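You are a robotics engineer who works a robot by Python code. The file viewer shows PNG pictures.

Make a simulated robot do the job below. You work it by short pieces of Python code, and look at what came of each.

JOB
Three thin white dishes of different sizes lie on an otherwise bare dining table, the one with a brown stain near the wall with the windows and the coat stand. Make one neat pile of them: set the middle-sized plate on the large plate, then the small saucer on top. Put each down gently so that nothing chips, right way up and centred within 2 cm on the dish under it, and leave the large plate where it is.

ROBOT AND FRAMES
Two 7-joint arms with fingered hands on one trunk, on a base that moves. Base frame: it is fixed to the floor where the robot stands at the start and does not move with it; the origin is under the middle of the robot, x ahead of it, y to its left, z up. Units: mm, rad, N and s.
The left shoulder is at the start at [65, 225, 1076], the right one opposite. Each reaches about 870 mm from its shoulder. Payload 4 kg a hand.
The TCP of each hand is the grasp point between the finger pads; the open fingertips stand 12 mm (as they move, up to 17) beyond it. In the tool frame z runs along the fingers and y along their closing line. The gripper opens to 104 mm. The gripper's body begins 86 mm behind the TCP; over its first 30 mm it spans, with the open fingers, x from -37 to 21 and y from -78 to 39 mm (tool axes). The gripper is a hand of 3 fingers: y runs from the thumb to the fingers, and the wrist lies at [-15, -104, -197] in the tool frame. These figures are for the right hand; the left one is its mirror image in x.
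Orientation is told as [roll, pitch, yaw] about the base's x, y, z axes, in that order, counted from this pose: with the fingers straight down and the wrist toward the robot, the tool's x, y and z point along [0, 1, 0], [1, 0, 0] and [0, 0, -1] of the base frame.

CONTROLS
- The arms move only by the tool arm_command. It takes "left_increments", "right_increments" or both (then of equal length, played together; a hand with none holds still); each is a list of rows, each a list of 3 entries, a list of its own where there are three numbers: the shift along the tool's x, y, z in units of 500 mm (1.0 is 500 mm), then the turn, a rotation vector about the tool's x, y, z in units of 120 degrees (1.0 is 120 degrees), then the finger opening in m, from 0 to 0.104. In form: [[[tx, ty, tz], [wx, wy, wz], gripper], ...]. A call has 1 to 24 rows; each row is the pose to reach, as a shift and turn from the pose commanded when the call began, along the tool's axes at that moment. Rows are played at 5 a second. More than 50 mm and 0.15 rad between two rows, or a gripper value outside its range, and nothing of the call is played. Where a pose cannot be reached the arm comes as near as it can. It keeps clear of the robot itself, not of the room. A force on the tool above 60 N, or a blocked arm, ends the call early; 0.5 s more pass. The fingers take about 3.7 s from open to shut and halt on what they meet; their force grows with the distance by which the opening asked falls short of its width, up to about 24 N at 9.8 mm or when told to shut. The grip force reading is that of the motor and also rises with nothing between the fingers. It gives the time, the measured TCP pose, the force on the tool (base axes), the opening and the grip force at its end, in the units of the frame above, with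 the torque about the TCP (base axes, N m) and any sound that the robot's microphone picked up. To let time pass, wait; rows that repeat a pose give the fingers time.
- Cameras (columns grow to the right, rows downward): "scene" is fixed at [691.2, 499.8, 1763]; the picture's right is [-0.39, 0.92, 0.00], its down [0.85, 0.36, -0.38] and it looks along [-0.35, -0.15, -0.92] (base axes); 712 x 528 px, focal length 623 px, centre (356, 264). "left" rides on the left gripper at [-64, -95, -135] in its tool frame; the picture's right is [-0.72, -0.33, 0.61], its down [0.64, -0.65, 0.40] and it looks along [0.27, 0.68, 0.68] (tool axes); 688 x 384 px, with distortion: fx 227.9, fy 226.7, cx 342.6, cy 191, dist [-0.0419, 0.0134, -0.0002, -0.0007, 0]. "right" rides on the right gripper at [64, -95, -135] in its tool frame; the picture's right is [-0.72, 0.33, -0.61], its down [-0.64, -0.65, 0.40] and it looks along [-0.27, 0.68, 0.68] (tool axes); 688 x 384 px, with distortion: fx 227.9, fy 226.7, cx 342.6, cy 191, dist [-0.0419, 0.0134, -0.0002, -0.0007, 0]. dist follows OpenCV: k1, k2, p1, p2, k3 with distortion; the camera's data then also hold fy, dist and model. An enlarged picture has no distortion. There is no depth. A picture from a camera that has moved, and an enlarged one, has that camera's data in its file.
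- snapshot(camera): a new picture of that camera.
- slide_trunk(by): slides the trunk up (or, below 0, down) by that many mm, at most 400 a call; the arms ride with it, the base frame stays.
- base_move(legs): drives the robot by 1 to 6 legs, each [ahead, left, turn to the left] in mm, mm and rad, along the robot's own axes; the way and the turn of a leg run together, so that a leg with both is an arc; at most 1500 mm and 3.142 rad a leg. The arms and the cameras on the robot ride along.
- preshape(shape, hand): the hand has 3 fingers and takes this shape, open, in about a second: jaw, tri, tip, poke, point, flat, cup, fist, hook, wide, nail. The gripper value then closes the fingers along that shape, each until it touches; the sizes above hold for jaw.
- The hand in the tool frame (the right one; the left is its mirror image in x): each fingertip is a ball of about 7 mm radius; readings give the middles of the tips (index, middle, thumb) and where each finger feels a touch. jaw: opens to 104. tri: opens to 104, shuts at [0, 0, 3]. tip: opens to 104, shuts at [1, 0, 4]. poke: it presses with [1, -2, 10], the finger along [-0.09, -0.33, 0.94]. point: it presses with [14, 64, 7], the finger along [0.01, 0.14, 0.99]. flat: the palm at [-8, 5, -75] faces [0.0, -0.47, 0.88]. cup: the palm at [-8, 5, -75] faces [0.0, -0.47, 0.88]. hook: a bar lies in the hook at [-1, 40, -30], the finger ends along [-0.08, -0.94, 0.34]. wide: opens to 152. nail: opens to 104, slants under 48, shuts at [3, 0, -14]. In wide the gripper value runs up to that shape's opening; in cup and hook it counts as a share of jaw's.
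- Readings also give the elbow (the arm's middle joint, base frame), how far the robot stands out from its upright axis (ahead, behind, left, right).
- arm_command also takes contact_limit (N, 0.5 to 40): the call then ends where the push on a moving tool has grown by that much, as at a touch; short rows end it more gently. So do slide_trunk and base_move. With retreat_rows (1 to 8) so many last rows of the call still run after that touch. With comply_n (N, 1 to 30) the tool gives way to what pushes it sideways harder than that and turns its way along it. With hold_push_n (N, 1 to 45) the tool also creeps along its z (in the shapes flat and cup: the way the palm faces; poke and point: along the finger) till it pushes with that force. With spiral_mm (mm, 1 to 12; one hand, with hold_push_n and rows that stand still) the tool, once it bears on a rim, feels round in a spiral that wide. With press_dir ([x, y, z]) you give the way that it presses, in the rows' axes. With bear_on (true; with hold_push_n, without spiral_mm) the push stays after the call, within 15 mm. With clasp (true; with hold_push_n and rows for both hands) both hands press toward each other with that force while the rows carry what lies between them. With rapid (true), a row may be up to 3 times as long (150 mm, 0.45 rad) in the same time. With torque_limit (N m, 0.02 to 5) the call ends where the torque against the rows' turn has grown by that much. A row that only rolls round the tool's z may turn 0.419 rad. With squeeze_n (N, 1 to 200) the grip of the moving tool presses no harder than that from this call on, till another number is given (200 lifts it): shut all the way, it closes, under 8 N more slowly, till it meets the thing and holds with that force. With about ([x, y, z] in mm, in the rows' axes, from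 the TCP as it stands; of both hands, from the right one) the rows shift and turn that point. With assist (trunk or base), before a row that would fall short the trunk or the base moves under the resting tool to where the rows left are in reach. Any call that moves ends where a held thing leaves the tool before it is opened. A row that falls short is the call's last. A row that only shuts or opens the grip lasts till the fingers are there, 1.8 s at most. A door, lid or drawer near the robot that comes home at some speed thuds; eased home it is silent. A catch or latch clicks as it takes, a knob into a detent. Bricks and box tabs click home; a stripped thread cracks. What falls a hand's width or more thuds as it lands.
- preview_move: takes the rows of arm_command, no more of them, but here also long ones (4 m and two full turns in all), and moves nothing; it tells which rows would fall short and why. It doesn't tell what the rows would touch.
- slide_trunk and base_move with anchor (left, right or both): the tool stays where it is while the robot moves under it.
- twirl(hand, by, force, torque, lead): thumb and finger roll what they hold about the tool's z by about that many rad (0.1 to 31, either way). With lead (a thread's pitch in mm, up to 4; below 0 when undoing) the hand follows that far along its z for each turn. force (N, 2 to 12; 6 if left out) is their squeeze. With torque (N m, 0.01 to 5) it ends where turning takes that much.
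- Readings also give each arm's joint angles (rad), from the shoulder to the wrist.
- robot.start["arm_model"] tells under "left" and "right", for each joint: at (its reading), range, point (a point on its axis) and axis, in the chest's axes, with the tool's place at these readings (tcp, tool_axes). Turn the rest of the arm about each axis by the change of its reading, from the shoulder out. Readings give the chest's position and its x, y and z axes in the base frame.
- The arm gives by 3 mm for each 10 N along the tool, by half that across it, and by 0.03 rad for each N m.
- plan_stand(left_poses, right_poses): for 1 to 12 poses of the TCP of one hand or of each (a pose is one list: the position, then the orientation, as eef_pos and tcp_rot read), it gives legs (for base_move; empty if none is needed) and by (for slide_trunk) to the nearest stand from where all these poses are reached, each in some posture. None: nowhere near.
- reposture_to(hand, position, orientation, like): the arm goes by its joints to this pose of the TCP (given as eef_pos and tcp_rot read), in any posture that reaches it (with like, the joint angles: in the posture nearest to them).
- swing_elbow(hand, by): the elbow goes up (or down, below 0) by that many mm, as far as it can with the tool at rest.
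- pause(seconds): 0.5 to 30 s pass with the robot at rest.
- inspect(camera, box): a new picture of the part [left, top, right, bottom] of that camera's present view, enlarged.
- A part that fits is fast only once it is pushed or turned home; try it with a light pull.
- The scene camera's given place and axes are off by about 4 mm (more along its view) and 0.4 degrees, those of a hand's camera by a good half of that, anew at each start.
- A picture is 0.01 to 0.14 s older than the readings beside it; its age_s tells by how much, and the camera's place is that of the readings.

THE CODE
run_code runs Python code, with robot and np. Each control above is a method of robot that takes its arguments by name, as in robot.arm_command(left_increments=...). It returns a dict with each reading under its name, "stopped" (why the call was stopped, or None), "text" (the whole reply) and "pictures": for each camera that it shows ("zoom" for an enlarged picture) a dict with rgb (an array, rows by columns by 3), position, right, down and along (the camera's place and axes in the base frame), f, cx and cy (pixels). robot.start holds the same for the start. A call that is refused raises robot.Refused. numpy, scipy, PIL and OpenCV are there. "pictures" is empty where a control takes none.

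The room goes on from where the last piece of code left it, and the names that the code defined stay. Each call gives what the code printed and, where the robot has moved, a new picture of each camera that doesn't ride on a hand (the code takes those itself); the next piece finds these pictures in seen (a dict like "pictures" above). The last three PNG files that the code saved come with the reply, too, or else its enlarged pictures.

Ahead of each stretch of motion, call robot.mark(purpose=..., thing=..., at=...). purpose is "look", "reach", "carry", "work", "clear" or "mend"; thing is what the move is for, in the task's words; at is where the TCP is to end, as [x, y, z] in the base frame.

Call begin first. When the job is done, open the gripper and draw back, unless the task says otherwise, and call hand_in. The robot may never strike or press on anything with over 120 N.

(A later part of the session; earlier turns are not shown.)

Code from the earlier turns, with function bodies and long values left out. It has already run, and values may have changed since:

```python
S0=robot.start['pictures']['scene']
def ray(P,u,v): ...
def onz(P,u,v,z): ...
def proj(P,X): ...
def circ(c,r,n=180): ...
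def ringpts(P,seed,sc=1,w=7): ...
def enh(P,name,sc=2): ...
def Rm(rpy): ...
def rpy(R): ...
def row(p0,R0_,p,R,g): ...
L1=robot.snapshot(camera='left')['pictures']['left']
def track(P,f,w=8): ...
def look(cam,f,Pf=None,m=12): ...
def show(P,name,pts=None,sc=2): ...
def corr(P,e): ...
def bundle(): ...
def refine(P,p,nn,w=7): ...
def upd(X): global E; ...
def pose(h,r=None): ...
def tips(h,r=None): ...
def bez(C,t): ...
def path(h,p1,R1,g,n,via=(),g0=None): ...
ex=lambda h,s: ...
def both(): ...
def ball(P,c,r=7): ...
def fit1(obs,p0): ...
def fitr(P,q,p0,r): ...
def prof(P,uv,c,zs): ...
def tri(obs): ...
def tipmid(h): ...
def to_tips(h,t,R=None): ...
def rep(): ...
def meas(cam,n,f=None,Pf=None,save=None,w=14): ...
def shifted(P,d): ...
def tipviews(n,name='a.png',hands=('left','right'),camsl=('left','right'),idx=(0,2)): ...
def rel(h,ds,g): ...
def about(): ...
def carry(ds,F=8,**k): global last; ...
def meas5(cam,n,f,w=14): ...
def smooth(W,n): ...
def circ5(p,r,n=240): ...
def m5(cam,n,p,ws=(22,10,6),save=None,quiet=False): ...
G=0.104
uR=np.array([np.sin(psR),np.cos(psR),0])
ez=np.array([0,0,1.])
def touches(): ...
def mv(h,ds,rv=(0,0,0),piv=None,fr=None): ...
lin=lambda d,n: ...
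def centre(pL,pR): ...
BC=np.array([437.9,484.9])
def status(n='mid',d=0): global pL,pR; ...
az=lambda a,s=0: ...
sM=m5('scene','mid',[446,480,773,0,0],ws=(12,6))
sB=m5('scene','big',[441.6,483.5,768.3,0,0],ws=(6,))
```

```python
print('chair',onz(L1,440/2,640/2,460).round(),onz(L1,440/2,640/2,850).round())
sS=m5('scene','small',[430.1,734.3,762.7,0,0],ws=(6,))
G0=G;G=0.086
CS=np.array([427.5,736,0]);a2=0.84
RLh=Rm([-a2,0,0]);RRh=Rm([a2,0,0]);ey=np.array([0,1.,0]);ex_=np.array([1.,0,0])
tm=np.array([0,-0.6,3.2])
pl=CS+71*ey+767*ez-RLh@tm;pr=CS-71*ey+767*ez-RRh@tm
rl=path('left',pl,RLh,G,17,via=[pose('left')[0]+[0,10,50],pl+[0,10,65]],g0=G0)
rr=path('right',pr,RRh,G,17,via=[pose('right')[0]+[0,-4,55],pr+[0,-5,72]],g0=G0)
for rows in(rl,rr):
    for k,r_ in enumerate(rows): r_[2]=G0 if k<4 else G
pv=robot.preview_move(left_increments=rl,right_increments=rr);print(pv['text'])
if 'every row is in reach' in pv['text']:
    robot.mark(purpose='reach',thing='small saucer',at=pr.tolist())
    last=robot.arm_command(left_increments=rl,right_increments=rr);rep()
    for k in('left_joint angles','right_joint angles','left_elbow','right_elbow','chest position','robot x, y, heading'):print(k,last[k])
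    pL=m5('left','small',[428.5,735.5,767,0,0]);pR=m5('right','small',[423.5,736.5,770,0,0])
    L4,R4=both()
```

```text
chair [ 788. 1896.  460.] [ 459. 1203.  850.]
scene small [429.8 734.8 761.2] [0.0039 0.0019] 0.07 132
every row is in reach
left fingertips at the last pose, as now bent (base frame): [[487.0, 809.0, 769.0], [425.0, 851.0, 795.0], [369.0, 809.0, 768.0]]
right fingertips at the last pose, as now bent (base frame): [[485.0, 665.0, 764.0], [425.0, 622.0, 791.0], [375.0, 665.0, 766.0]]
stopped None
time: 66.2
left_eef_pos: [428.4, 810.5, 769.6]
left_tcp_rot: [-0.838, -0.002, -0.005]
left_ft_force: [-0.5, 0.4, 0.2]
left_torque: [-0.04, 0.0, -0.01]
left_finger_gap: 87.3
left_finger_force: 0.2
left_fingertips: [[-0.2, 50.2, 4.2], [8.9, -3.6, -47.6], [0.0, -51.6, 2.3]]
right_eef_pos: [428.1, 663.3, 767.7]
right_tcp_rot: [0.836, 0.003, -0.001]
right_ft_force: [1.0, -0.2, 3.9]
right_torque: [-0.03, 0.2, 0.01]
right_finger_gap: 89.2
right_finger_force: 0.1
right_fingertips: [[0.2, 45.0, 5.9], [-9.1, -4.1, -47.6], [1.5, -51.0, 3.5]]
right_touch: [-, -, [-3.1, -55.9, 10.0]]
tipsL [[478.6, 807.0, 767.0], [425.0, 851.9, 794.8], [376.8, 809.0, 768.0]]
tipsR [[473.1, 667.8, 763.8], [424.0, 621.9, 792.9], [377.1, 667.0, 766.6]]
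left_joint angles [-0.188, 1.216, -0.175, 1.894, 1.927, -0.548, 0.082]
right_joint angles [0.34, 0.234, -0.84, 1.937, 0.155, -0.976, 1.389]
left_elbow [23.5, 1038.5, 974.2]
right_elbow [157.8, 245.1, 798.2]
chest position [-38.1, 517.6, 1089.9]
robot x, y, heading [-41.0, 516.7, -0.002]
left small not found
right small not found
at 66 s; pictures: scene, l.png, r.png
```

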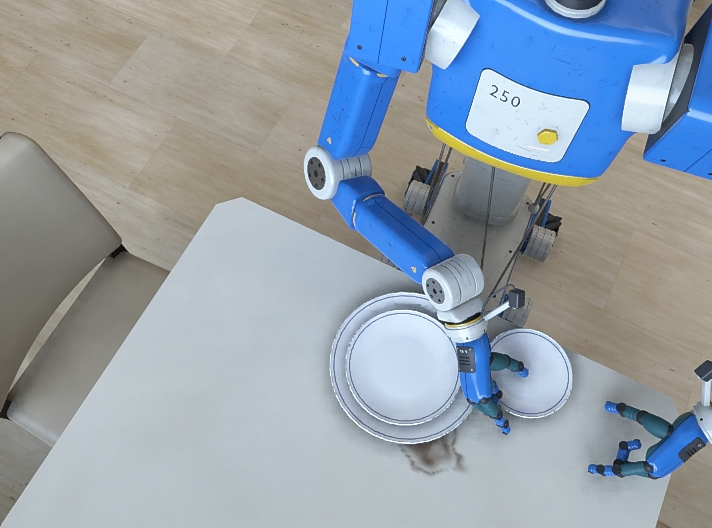

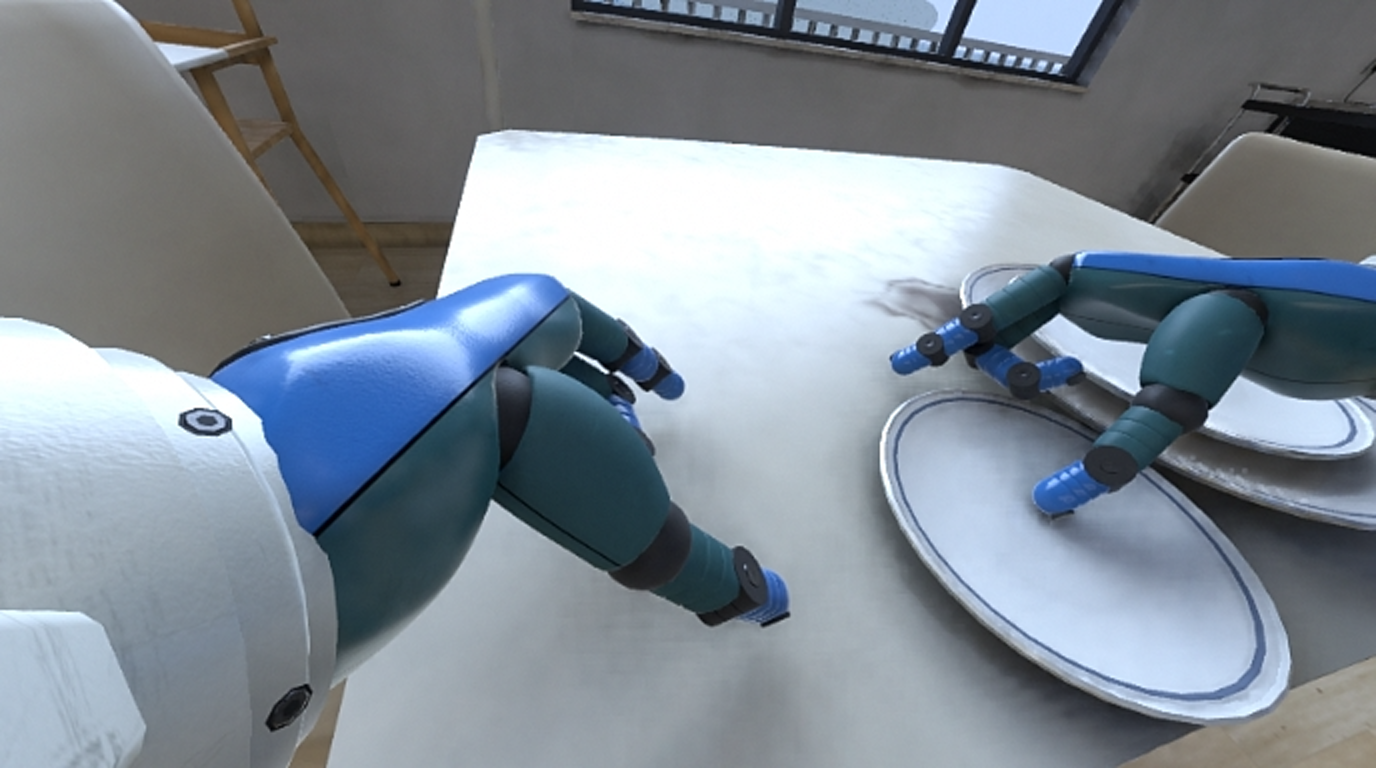

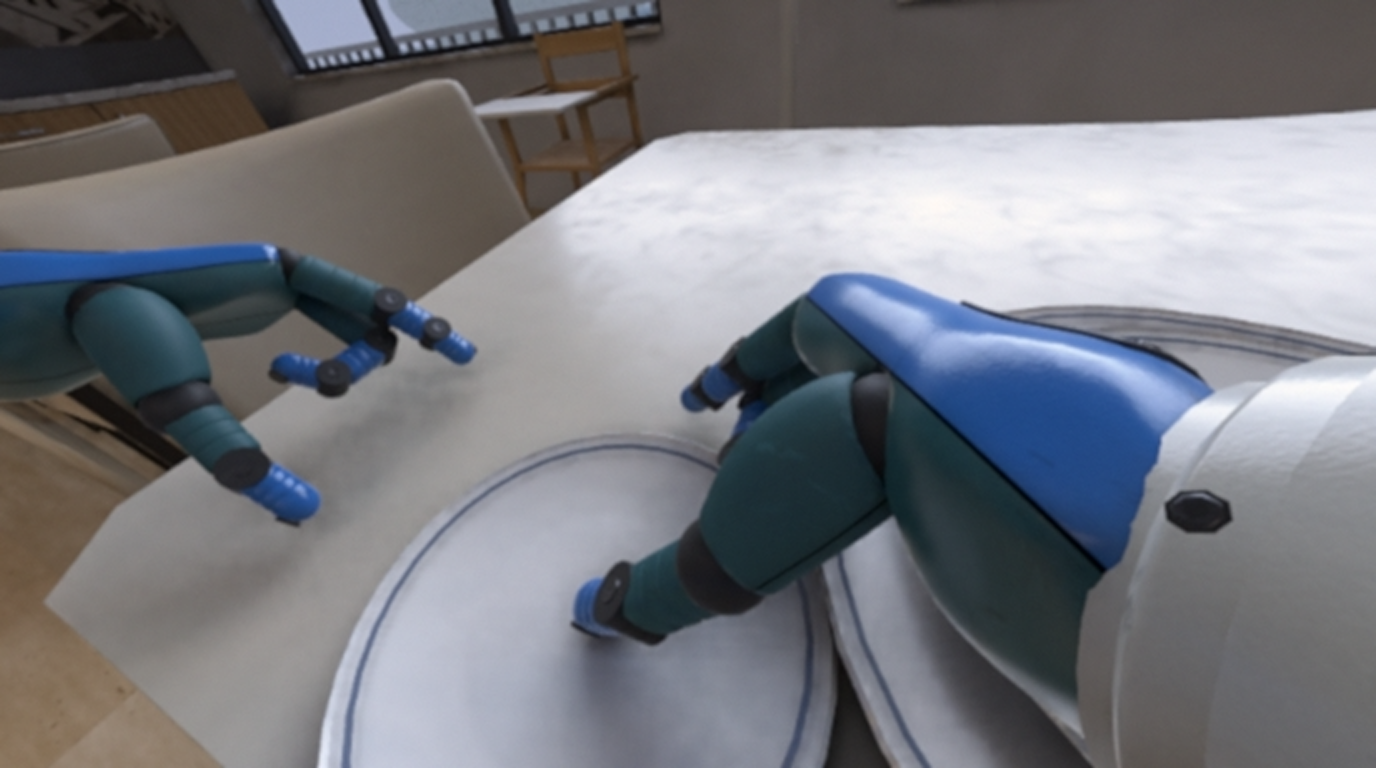

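```python
print(last['text'])
c0=onz(S0,529,373,763);print(c0)
sS=m5('scene','small',[*c0,0,0]);sM=m5('scene','mid',sM,ws=(8,6));sB=m5('scene','big',sB,ws=(8,6))
pL=m5('left','small',[sS[0]-1.5,sS[1]+1.5,767,0,0],save='b.png');pR=m5('right','small',[sS[0]-6,sS[1]+2.5,770,0,0])
S=robot.inspect(camera='scene',box=[430,290,660,490])['pictures']['zoom'];show(S,'a.png')
show(robot.inspect(camera='left',box=[490,170,640,280])['pictures']['zoom'],'c.png')
# the path that was commanded
for h,rows,p0,r0 in(('left',rl,np.array([453.2,572.3,780.8]),Rm([-0.634,0.002,-0.112])),('right',rr,np.array([414.5,392.4,781.3]),Rm([0.781,-0.037,-0.26]))):
    print(h,[(p0+r0@np.array(r_[0])*500).round().tolist() for r_ in rows])
```

```text
time: 66.2
left_eef_pos: [428.4, 810.5, 769.6]
left_tcp_rot: [-0.838, -0.002, -0.005]
left_ft_force: [-0.5, 0.4, 0.2]
left_torque: [-0.04, 0.0, -0.01]
left_finger_gap: 87.3
left_finger_force: 0.2
left_shape: tip
left_fingertips: [[-0.2, 50.2, 4.2], [8.9, -3.6, -47.6], [0.0, -51.6, 2.3]]
left_joint angles: [-0.188, 1.216, -0.175, 1.894, 1.927, -0.548, 0.082]
left_elbow: [23.5, 1038.5, 974.2]
right_eef_pos: [428.1, 663.3, 767.7]
right_tcp_rot: [0.836, 0.003, -0.001]
right_ft_force: [1.0, -0.2, 3.9]
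right_torque: [-0.03, 0.2, 0.01]
right_finger_gap: 89.2
right_finger_force: 0.1
right_shape: tip
right_fingertips: [[0.2, 45.0, 5.9], [-9.1, -4.1, -47.6], [1.5, -51.0, 3.5]]
right_touch: [-, -, [-3.1, -55.9, 10.0]]
right_joint angles: [0.34, 0.234, -0.84, 1.937, 0.155, -0.976, 1.389]
right_elbow: [157.8, 245.1, 798.2]
left joints allow a turn about the tool's z of: [2.967, -0.175]
right joints allow a turn about the tool's z of: [0.698, -5.934]
trunk travel left (down, up): [-506.0, 434.0]
robot x, y, heading: [-41.0, 516.7, -0.002]
stands out: [526.0, 323.0, 598.0, 337.0]
chest position: [-38.1, 517.6, 1089.9]
chest axes: [[1.0, -0.0061, -0.0014], [0.0061, 1.0, -0.0015], [0.0014, 0.0015, 1.0]]
[377.08150121 671.80492042 763.        ]
scene small [376.8 668.2 763.4] [-0.0015  0.0049] 0.06 183
scene mid [445.9 480.7 772.8] [-0.0026  0.0044] 0.08 224
scene big [441.7 483.5 768.6] [-0.0032  0.0029] 0.11 173
left small [375.2 670.9 766. ] [-0.0045  0.0026] 0.05 166
right small [369.8 669.2 768.1] [0.0001 0.0054] 0.06 121
left [[453.0, 573.0, 783.0], [453.0, 576.0, 789.0], [452.0, 584.0, 796.0], [451.0, 598.0, 803.0], [449.0, 615.0, 809.0], [447.0, 636.0, 814.0], [445.0, 659.0, 817.0], [442.0, 684.0, 818.0], [440.0, 709.0, 818.0], [437.0, 733.0, 816.0], [434.0, 756.0, 812.0], [432.0, 776.0, 806.0], [430.0, 793.0, 798.0], [429.0, 804.0, 788.0], [428.0, 809.0, 778.0], [428.0, 810.0, 771.0], [428.0, 809.0, 769.0]]
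right [[415.0, 392.0, 784.0], [415.0, 395.0, 791.0], [415.0, 404.0, 800.0], [416.0, 419.0, 808.0], [417.0, 438.0, 814.0], [418.0, 462.0, 819.0], [419.0, 488.0, 822.0], [421.0, 516.0, 823.0], [422.0, 544.0, 822.0], [424.0, 572.0, 819.0], [425.0, 597.0, 815.0], [426.0, 620.0, 808.0], [427.0, 639.0, 800.0], [428.0, 653.0, 789.0], [428.0, 660.0, 779.0], [428.0, 662.0, 772.0], [428.0, 663.0, 769.0]]
at 66 s; pictures: b.png, a.png, c.png
```

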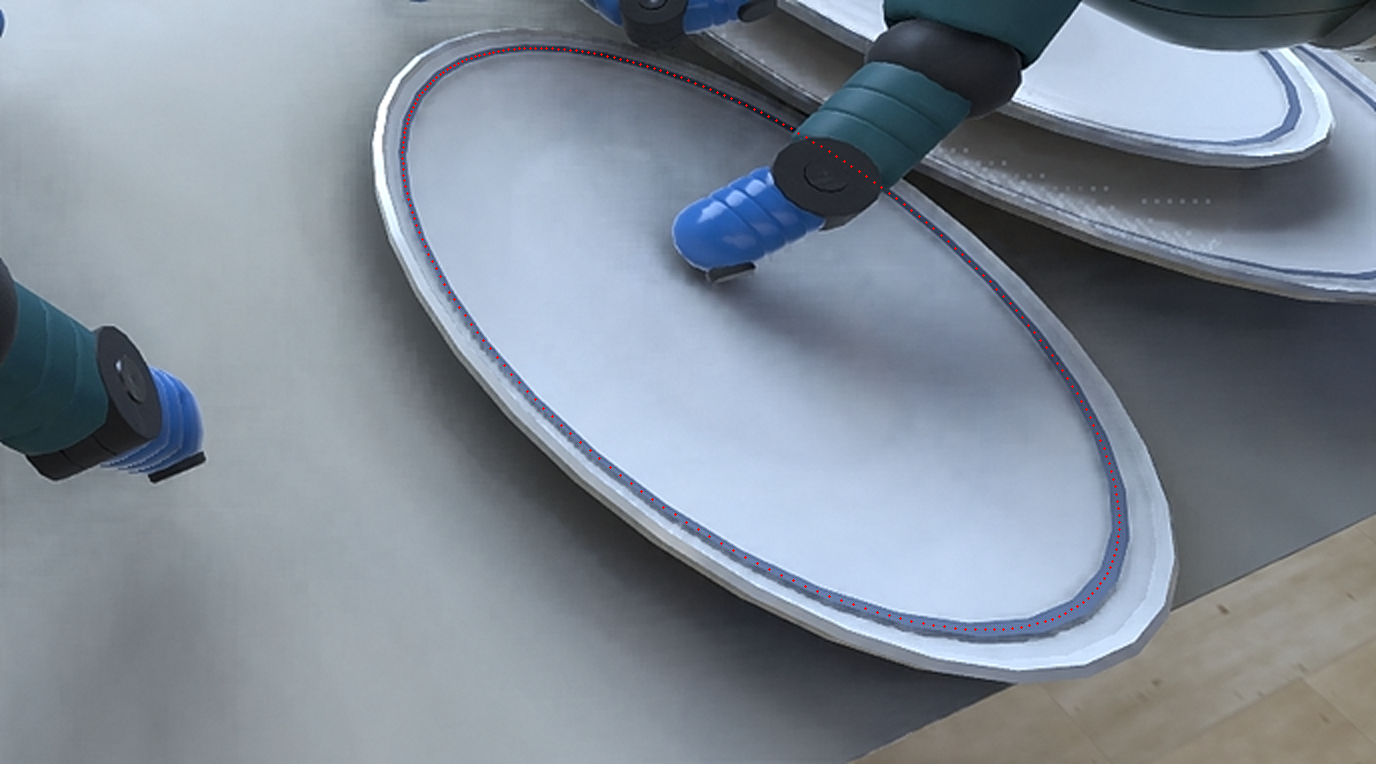

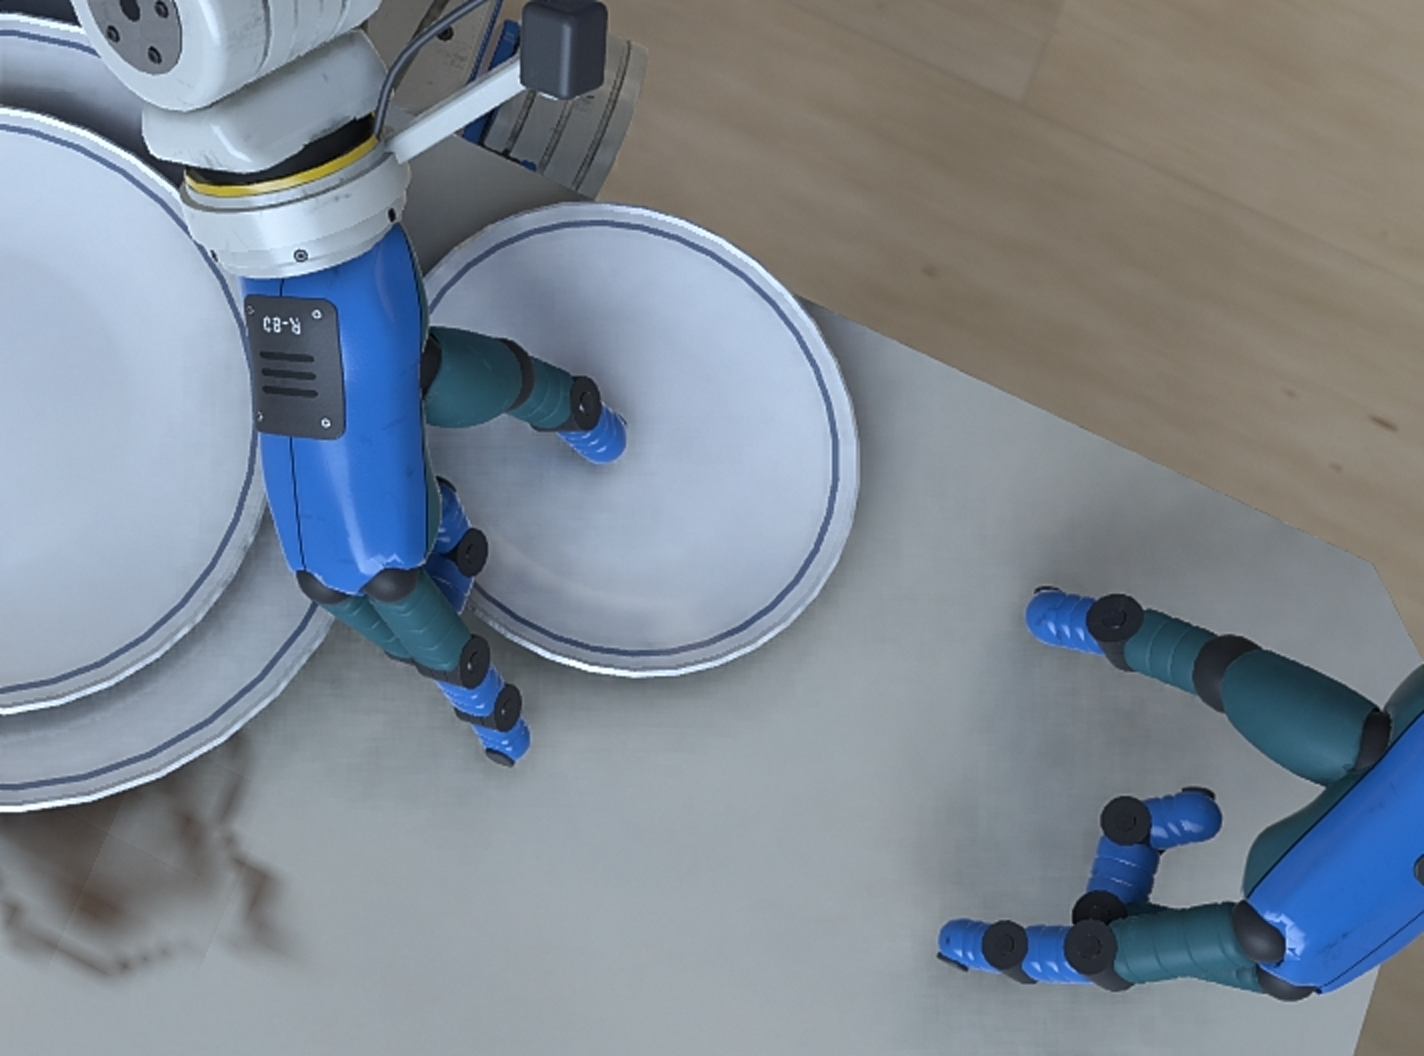

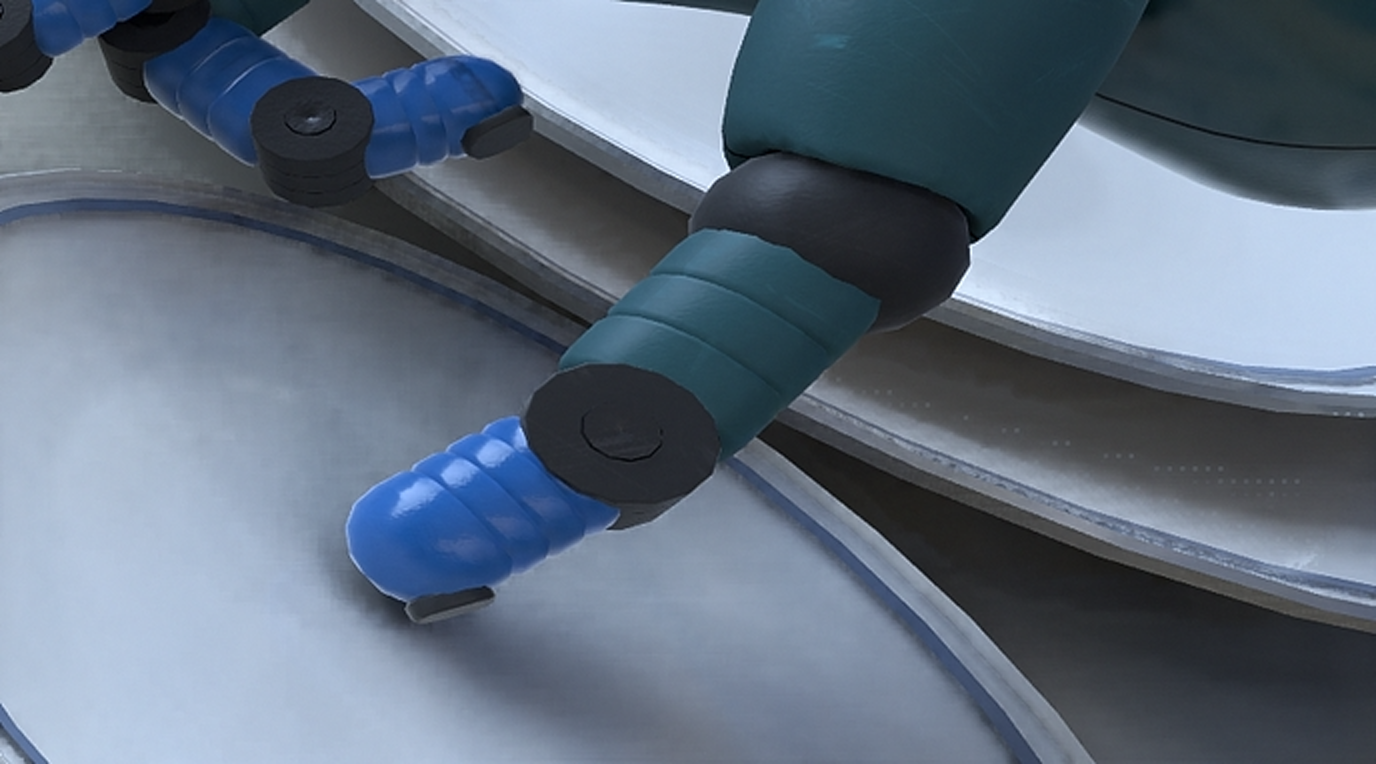

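```python
Dd=np.array([62,62,0.])
p,R=pose('right')
print(robot.preview_move(right_increments=rel('right',lin(Dd,6),G))['text'])
robot.mark(purpose='mend',thing='small saucer',at=(p+Dd).tolist())
last=robot.arm_command(right_increments=rel('right',[Dd*f for f in(.02,.06,.12,.18,.24,.3)],G),hold_push_n=5,press_dir=(R.T@[0,0,-1.]).tolist())
rep();touches();print(last['right_elbow'])
sS=m5('scene','small',sS+[14,14,0,0,0],ws=(30,10,6))
```

```text
every row is in reach
right fingertips at the last pose, as now bent (base frame): [[536.0, 729.0, 762.0], [487.0, 684.0, 791.0], [440.0, 728.0, 766.0]]
stopped None
time: 67.9
left_eef_pos: [428.0, 810.5, 770.1]
left_tcp_rot: [-0.838, -0.002, -0.005]
left_ft_force: [0.6, -0.1, 0.2]
left_torque: [0.0, 0.04, 0.02]
left_finger_gap: 87.3
left_finger_force: 0.1
left_fingertips: [[-0.2, 50.2, 4.2], [8.9, -3.6, -47.6], [0.0, -51.6, 2.3]]
right_eef_pos: [446.3, 682.4, 767.2]
right_tcp_rot: [0.839, 0.013, 0.004]
right_ft_force: [-2.2, -0.8, 6.5]
right_torque: [0.02, 0.33, 0.04]
right_finger_gap: 90.8
right_finger_force: 0.0
right_fingertips: [[0.5, 46.5, 5.2], [-9.1, -4.1, -47.6], [-0.6, -51.0, 3.3]]
right_touch: [-, -, [-5.0, -56.0, 9.7]]
tipsL [[478.2, 807.0, 767.5], [424.6, 851.9, 795.3], [376.4, 809.0, 768.5]]
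tipsR [[492.7, 686.8, 763.5], [442.7, 640.9, 792.3], [395.3, 684.3, 765.2]]
  touch right 2 [390.2 686.1 757.7] from tip [-5.1  1.8 -7.5] elev -54
[175.7, 262.9, 805.0]
scene small not found
at 68 s; pictures: scene, 247_zoom.png
```

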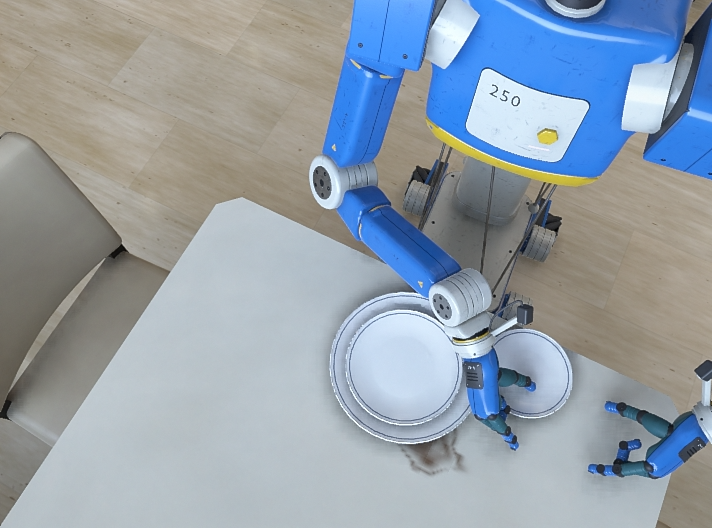

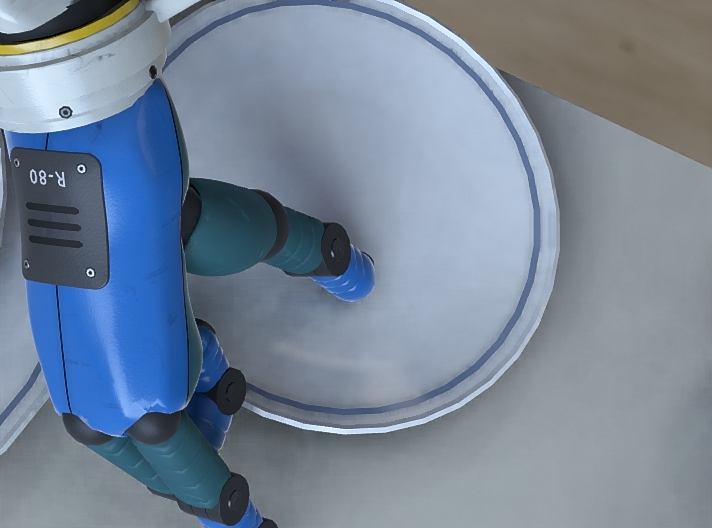

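```python
sS=m5('scene','small',[376.8,668.2,763.4,0,0],ws=(10,6))
pL=m5('left','small',pL,ws=(10,6));pR=m5('right','small',pR,ws=(10,6))
CS=np.array([373.0,670.0,0]);MC=np.array([442.2,482.4])
def caps(h,g):
    d=(g-76)/2
    Cp=[((0,44.8+d,3.8),7),((1,49.3+.72*d,-11.3),7.5),((3,47.7+.4*d,-37),9),None,((0,-46-d,2.5),8.5),((-2,-49.3-.5*d,-19),10),((-5,-44-.3*d,-45),13),((-8,-35,-90),25),None,
        ((-14,33,-38),9),((-12,4.7,-31),8),((-9,-4,-47.6),7)]
    P=[];r=[];lab=[]
    for k,(a,b) in enumerate(zip(Cp[:-1],Cp[1:])):
        if a is None or b is None: continue
        for t in np.linspace(0,1,10):
            P.append(np.array(a[0])*(1-t)+np.array(b[0])*t);r.append(a[1]*(1-t)+b[1]*t);lab.append(k)
    P=np.array(P)
    if h=='left':P[:,0]*=-1
    return P,np.array(r),lab
def ddish(X,c,r0,z0,r1,z1):
    q=np.stack([np.hypot(X[:,0]-c[0],X[:,1]-c[1]),X[:,2]],-1);a=np.array([r0,z0-2]);b=np.array([r1-2,z1-2])
    t=np.clip((q-a)@(b-a)/((b-a)@(b-a)),0,1);return np.linalg.norm(q-a-t[:,None]*(b-a),axis=1)-2
def clear(h,tmid,R,g):
    P,r,lab=caps(h,g);X=tmid+(P-tm)@R.T;o={}
    for n,a in(('big',(BC,66.6,761.3,124.5,773.8)),('mid',(MC,50.5,769.6,95,778.4)),('small',(CS,38.4,761,73.5,768.2))):
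        d=ddish(X,*a)-r;o[n]=(round(float(d.min()),1),lab[d.argmin()])
    return o
ps=np.radians(19);uS=np.array([-np.sin(ps),np.cos(ps),0]);vS=np.array([np.cos(ps),np.sin(ps),0])
RLh=Rm([-0.84,0,ps]);RRh=Rm([0.55,0,ps])
for l,z in((72,790),(68,775),(64,767),(61,763),(58,761.5),(56,761.5)):
    print(l,z,clear('right',CS-l*uS+z*ez,RRh,92),clear('left',CS+l*uS+z*ez,RLh,92)['small'])
print(clear('right',CS-53*uS+771*ez,Rm([.86,0,ps]),92))
for dz in(60,100,130,160):
    ra=[row(*pose('left'),CS+l*uS+(z-dz)*ez-RLh@tm,RLh,.092) for l,z in((72,790),(55,761))]
    rb=[row(*pose('right'),CS-l*uS+(z-dz)*ez-R_@tm,R_,.092) for l,z,R_ in((72,790,RRh),(55,761,RRh),(53,771,Rm([.86,0,ps])))]
    print(dz,robot.preview_move(left_increments=ra,right_increments=rb)['text'].split('\n')[0])
```

```text
scene small [376.8 668.4 763.1] [-0.0003  0.0069] 0.06 172
left small [375.2 671.  766. ] [-0.0038  0.0027] 0.08 174
right small [369.1 670.2 769. ] [0.0056 0.0084] 0.08 99
72 790 {'big': (12.2, 4), 'mid': (27.1, 9), 'small': (20.1, 4)} (20.1, 4)
68 775 {'big': (4.6, 4), 'mid': (14.0, 9), 'small': (7.4, 4)} (7.4, 4)
64 767 {'big': (2.4, 4), 'mid': (9.9, 9), 'small': (1.7, 4)} (1.8, 4)
61 763 {'big': (2.0, 5), 'mid': (9.6, 9), 'small': (-0.3, 4)} (-0.2, 4)
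58 761.5 {'big': (2.8, 5), 'mid': (11.3, 9), 'small': (-1.9, 4)} (-1.7, 4)
56 761.5 {'big': (4.0, 5), 'mid': (13.1, 9), 'small': (-3.2, 4)} (-2.9, 4)
{'big': (5.0, 9), 'mid': (9.4, 9), 'small': (-3.8, 4)}
Traceback (most recent call last):
  File "code38", line 32, in <module>
    print(dz,robot.preview_move(left_increments=ra,right_increments=rb)['text'].split('\n')[0])
             ~~~~~~~~~~~~~~~~~~^^^^^^^^^^^^^^^^^^^^^^^^^^^^^^^^^^^^^^^^
Refused: give rows for one hand, or as many for the one as for the other
at 68 s; pictures: 250_zoom.png, 252_zoom.png, 254_zoom.png
```

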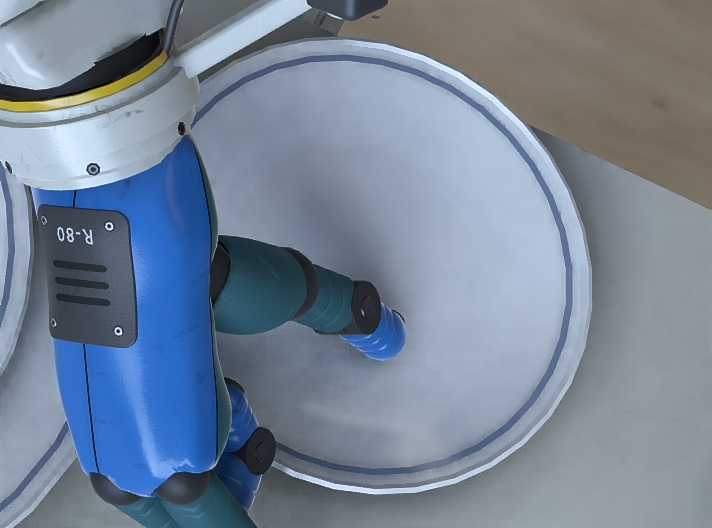

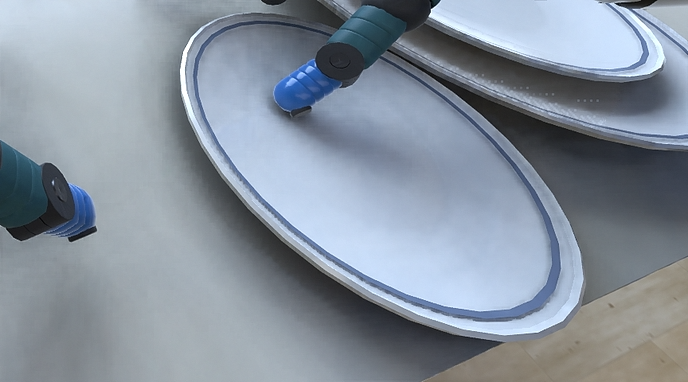

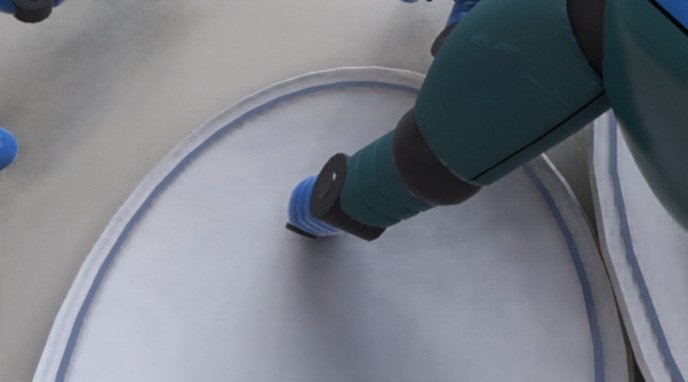

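```python
ps=np.radians(16.5);uS=np.array([-np.sin(ps),np.cos(ps),0]);vS=np.array([np.cos(ps),np.sin(ps),0])
RLh=Rm([-0.8,0,ps]);RRh=Rm([0.52,0,ps])
for l,z in((70,785),(67,775),(64,767),(61,763),(58,761.5)):
    print(l,z,clear('right',CS-l*uS+z*ez,RRh,92))
for dz in(60,100,130,160):
    ra=[row(*pose('left'),CS+l*uS+(z-dz)*ez-RLh@tm,RLh,.092) for l,z in((72,790),(55,761),(53,771))]
    rb=[row(*pose('right'),CS-l*uS+(z-dz)*ez-R_@tm,R_,.092) for l,z,R_ in((72,790,RRh),(55,761,RRh),(53,771,Rm([.86,0,ps])))]
    print(dz,robot.preview_move(left_increments=ra,right_increments=rb)['text'].split('\n')[0])
    for h,t,R_,sh in(('left',CS+55*uS+761*ez,RLh,[26,743,1091+dz]),('right',CS-55*uS+761*ez,RRh,[28,293,1091+dz])):
        w=t+R_@np.array([15 if h=='left' else -15,-104,-197]);print('   ',h,w.round(),np.linalg.norm(w-sh).round())
```

```text
70 785 {'big': (7.8, 0), 'mid': (23.7, 9), 'small': (15.2, 4)}
67 775 {'big': (4.8, 0), 'mid': (15.5, 9), 'small': (6.7, 4)}
64 767 {'big': (4.1, 0), 'mid': (10.5, 9), 'small': (1.7, 4)}
61 763 {'big': (4.8, 1), 'mid': (9.8, 9), 'small': (-0.3, 4)}
58 761.5 {'big': (5.7, 9), 'mid': (11.2, 9), 'small': (-1.9, 4)}
60 every row is in reach
    left [215. 839. 887.] 338.0
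    right [320. 481. 925.] 415.0
100 every row is in reach
    left [215. 839. 887.] 370.0
    right [320. 481. 925.] 438.0
130 every row is in reach
    left [215. 839. 887.] 395.0
    right [320. 481. 925.] 457.0
160 every row is in reach
    left [215. 839. 887.] 421.0
    right [320. 481. 925.] 477.0
at 68 s; pictures: scene
```

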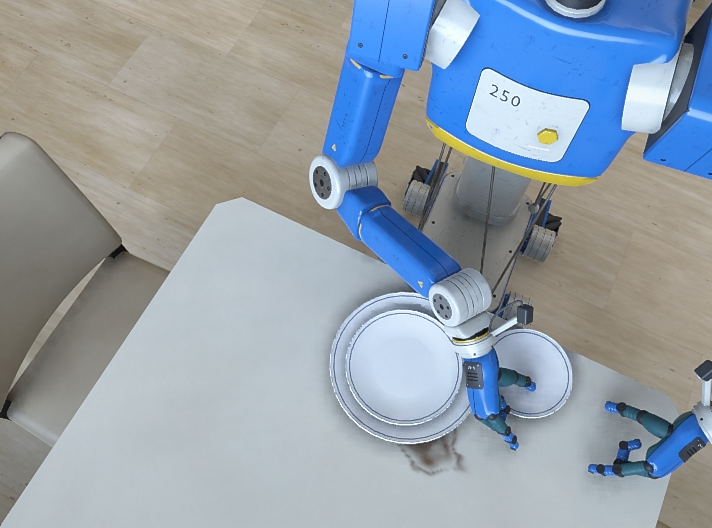

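```python
pl=CS+76*uS+797*ez-RLh@tm;pr=CS-72*uS+797*ez-RRh@tm
robot.mark(purpose='mend',thing='small saucer',at=pr.tolist())
last=robot.slide_trunk(by=90);rep()
sS=m5('scene','small',sS,ws=(10,6))
if sS is not None and last['stopped'] is None:
    G=0.091
    rl=path('left',pl,RLh,G,14,via=[pl+[0,5,45]]);rr=path('right',pr,RRh,G,14,via=[pr+[0,0,50]])
    last=robot.arm_command(left_increments=rl,right_increments=rr);rep()
    for k in('left_joint angles','right_joint angles','left_elbow','right_elbow','chest position'):print(k,last[k])
    sS=m5('scene','small',sS,ws=(10,6));pL=m5('left','small',pL);pR=m5('right','small',pR)
L4,R4=both()
```

```text
stopped None
time: 69.5
left_eef_pos: [428.2, 810.8, 859.0]
left_tcp_rot: [-0.838, -0.002, -0.005]
left_ft_force: [-0.7, 0.6, 0.4]
left_torque: [-0.03, 0.02, 0.0]
left_finger_gap: 87.3
left_finger_force: 0.0
left_fingertips: [[-0.2, 50.2, 4.2], [8.9, -3.6, -47.6], [0.0, -51.6, 2.3]]
right_eef_pos: [446.9, 683.1, 854.8]
right_tcp_rot: [0.832, 0.004, 0.0]
right_ft_force: [-0.5, 0.2, -0.2]
right_torque: [0.02, 0.02, 0.02]
right_finger_gap: 90.5
right_finger_force: 0.1
right_fingertips: [[0.1, 45.4, 5.9], [-9.1, -4.1, -47.6], [0.1, -49.5, 3.0]]
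tipsL [[478.4, 807.3, 856.4], [424.8, 852.2, 884.2], [376.6, 809.3, 857.4]]
tipsR [[492.3, 687.5, 850.7], [442.9, 641.8, 880.1], [397.4, 685.4, 853.1]]
scene small [377.1 668.  764.2] [-0.0025  0.0008] 0.06 140
stopped None
time: 73.3
left_eef_pos: [350.9, 744.4, 799.8]
left_tcp_rot: [-0.803, 0.0, 0.289]
left_ft_force: [0.4, -0.7, 0.9]
left_torque: [0.05, 0.04, -0.01]
left_finger_gap: 91.2
left_finger_force: 0.2
left_fingertips: [[0.6, 52.0, 4.1], [8.9, -3.6, -47.6], [0.0, -53.3, 2.6]]
right_eef_pos: [394.4, 599.1, 799.8]
right_tcp_rot: [0.526, -0.002, 0.286]
right_ft_force: [-0.1, -0.5, 0.7]
right_torque: [0.0, 0.0, 0.02]
right_finger_gap: 93.7
right_finger_force: 0.1
right_fingertips: [[0.2, 47.7, 5.4], [-9.1, -4.1, -47.6], [0.6, -52.9, 2.8]]
tipsL [[401.5, 756.8, 796.5], [335.9, 782.1, 826.5], [300.3, 727.4, 798.0]]
tipsR [[439.4, 615.3, 795.3], [399.4, 567.4, 836.4], [343.1, 586.0, 797.6]]
left_joint angles [-0.518, 0.876, -0.162, 2.224, 0.728, -0.452, 0.972]
right_joint angles [0.443, 0.489, -0.962, 1.988, 0.384, -0.998, 1.134]
left_elbow [-85.6, 976.8, 995.9]
right_elbow [186.0, 172.1, 925.0]
chest position [-37.1, 517.3, 1179.1]
scene small [376.9 668.2 763.7] [-0.0025  0.0031] 0.06 233
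left small [374.7 669.9 766.8] [-0.0088  0.0034] 0.15 223
right small [370.  669.2 768.4] [0.0004 0.0031] 0.07 231
at 73 s; pictures: scene, l.png, r.png
```

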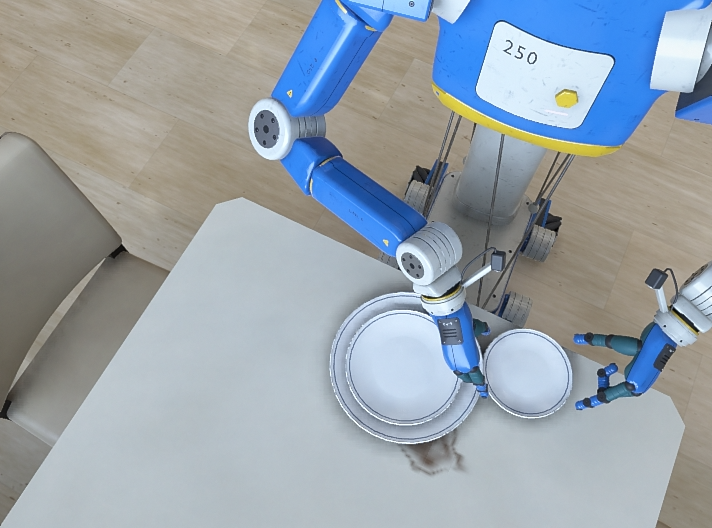

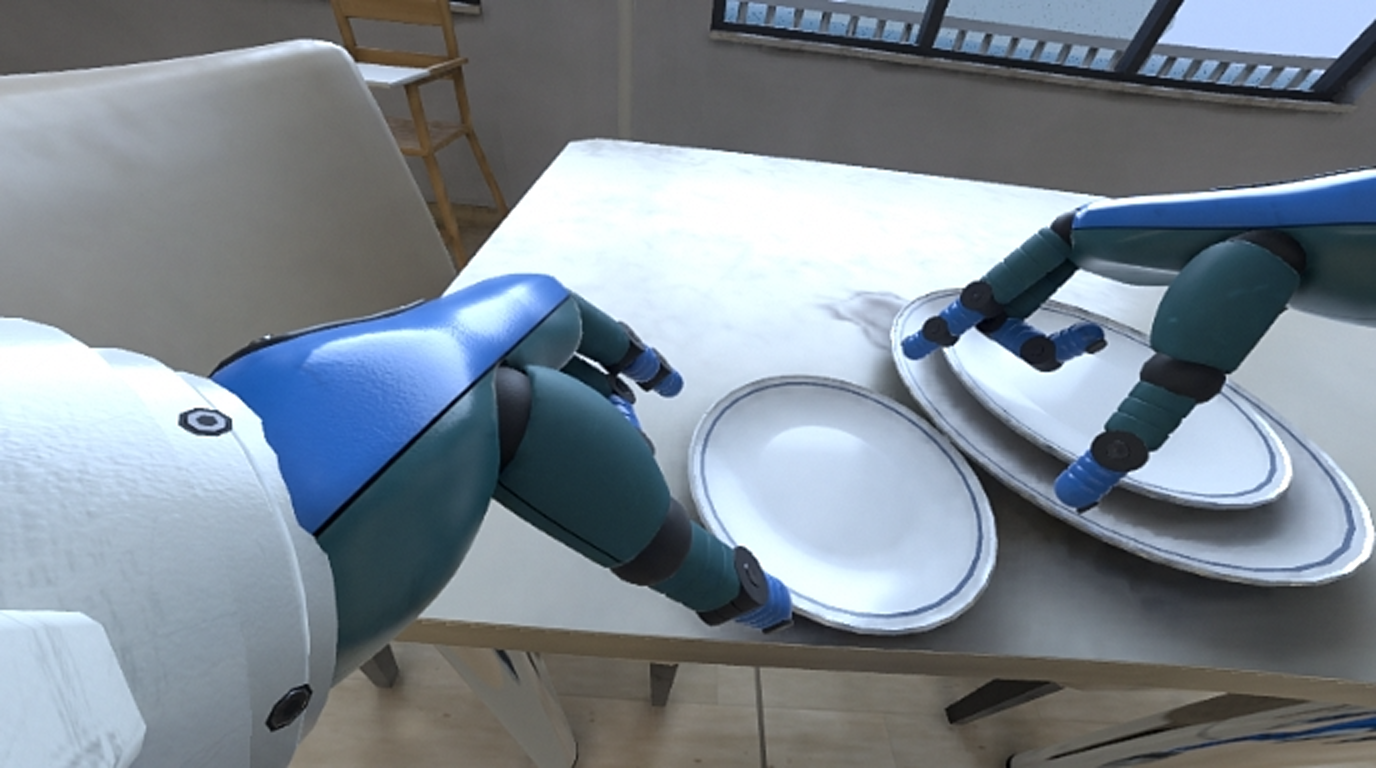

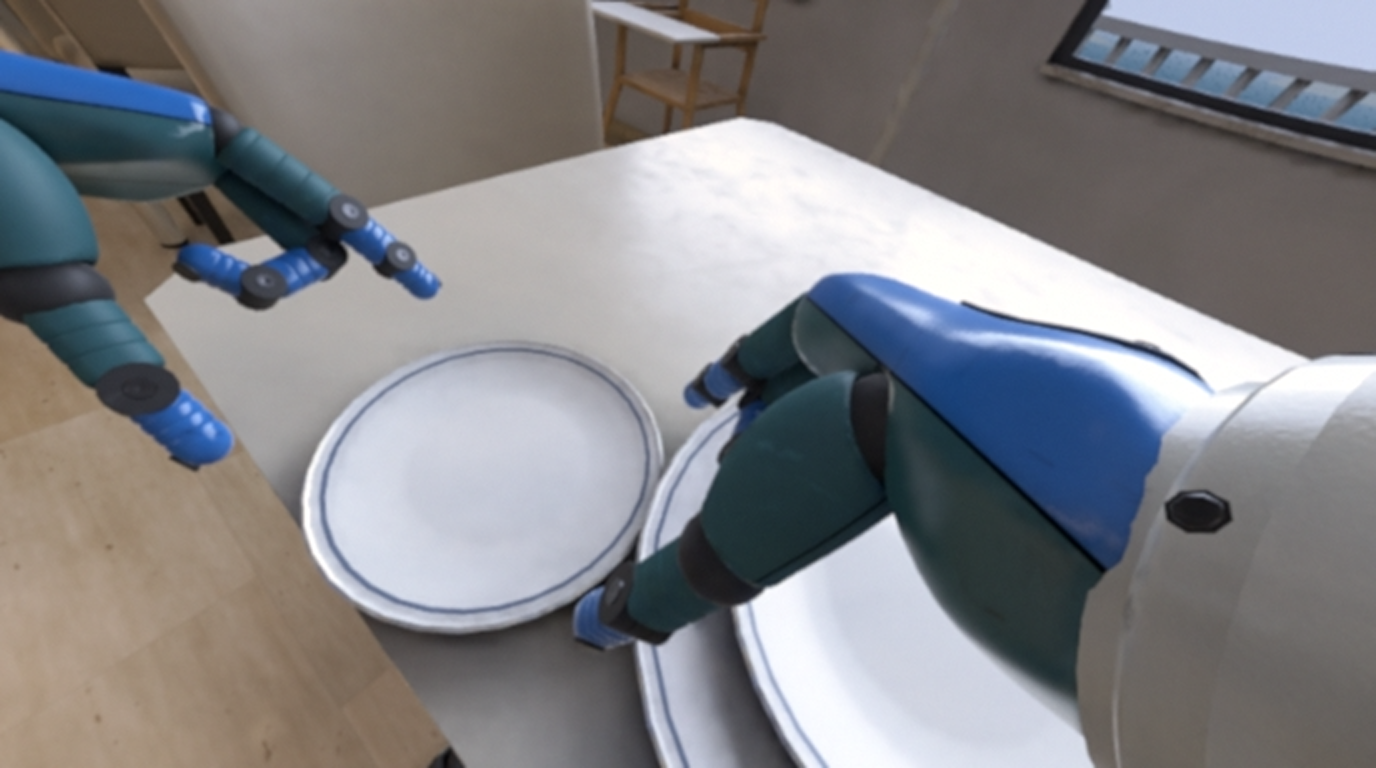

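```python
CS=np.array([372.6,669.7,0])
print('leg feet',onz(L4,np.array([575,1012])/2,np.array([760,762])/2,0).round())
tl,tr=tipmid('left'),tipmid('right')
WL=[CS+l*uS+z*ez-tl for l,z in((74,788),(71,778),(68,769),(65,763.5),(62,761),(59.5,760.6),(57.5,760.6))]
WR=[CS-l*uS+z*ez-tr for l,z in((70.5,788),(68.5,778),(66,769),(64,764),(62,761.5),(60.5,760.6),(59.3,760.6))]
robot.mark(purpose='reach',thing='small saucer',at=(pose('right')[0]+WR[-1]).tolist())
fr=[.3,.6,1,1,1,1,1]
last=robot.arm_command(left_increments=mv('left',WL,-0.02*uS,fr=fr),right_increments=mv('right',WR,-0.028*uS,fr=fr),contact_limit=3)
rep();touches()
def status2(d=0,over=False):
    global pL,pR
    pL=m5('left','small',pL+d);pR=m5('right','small',pR+d);c=centre(pL,pR)
    for h in('left','right'):
        for i in(0,2):
            t=tips(h)[i];rb=np.hypot(*(t[:2]-MC));rm=np.hypot(*(t[:2]-c[:2]))
            surf=769.6+(rb-50.5)*.205 if over else 751.7
            e=(t[:2]-c[:2])/rm*72.5;zr=c[2]-1.8-c[3]*e[0]-c[4]*e[1]
            print(h,i,'r from dish',round(rm,1),'clear',round(t[2]-7.2-surf,1),'rim over tip',round(zr-t[2],1))
status2();L4,R4=both()
```

```text
leg feet [[372. 852.   0.]
 [341. 110.   0.]]
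stopped None
time: 75.7
left_eef_pos: [356.6, 727.3, 763.3]
left_tcp_rot: [-0.802, -0.024, 0.29]
left_ft_force: [-0.4, 1.3, -0.3]
left_torque: [-0.01, 0.03, 0.01]
left_finger_gap: 91.4
left_finger_force: 0.1
left_fingertips: [[-0.2, 53.0, 4.2], [8.9, -3.6, -47.6], [0.0, -53.3, 2.6]]
left_touch: [[-4.8, 48.4, 5.1], -, -]
right_eef_pos: [393.4, 609.8, 763.6]
right_tcp_rot: [0.521, -0.025, 0.286]
right_ft_force: [0.9, 0.4, -0.7]
right_torque: [0.0, 0.02, 0.0]
right_finger_gap: 93.7
right_finger_force: 0.0
right_fingertips: [[0.2, 47.7, 5.4], [-9.1, -4.1, -47.6], [0.6, -52.9, 2.8]]
tipsL [[408.3, 739.4, 761.8], [341.0, 764.8, 789.9], [306.1, 710.3, 760.2]]
tipsR [[438.5, 626.0, 760.2], [397.5, 578.1, 800.2], [342.2, 596.7, 760.1]]
  touch left 0 [405.  734.4 764.4] from tip [-3.4 -5.   2.6] elev 23
left small [373.7 670.5 766.1] [-0.0104  0.0046] 0.14 227
right small [369.8 669.3 769. ] [ 0.0002 -0.0004] 0.06 208
left 0 r from dish 78.5 clear 2.9 rim over tip 3.8
left 2 r from dish 77.2 clear 1.3 rim over tip 5.0
right 0 r from dish 79.7 clear 1.3 rim over tip 5.8
right 2 r from dish 79.0 clear 1.2 rim over tip 5.5
at 76 s; pictures: scene, l.png, r.png
```

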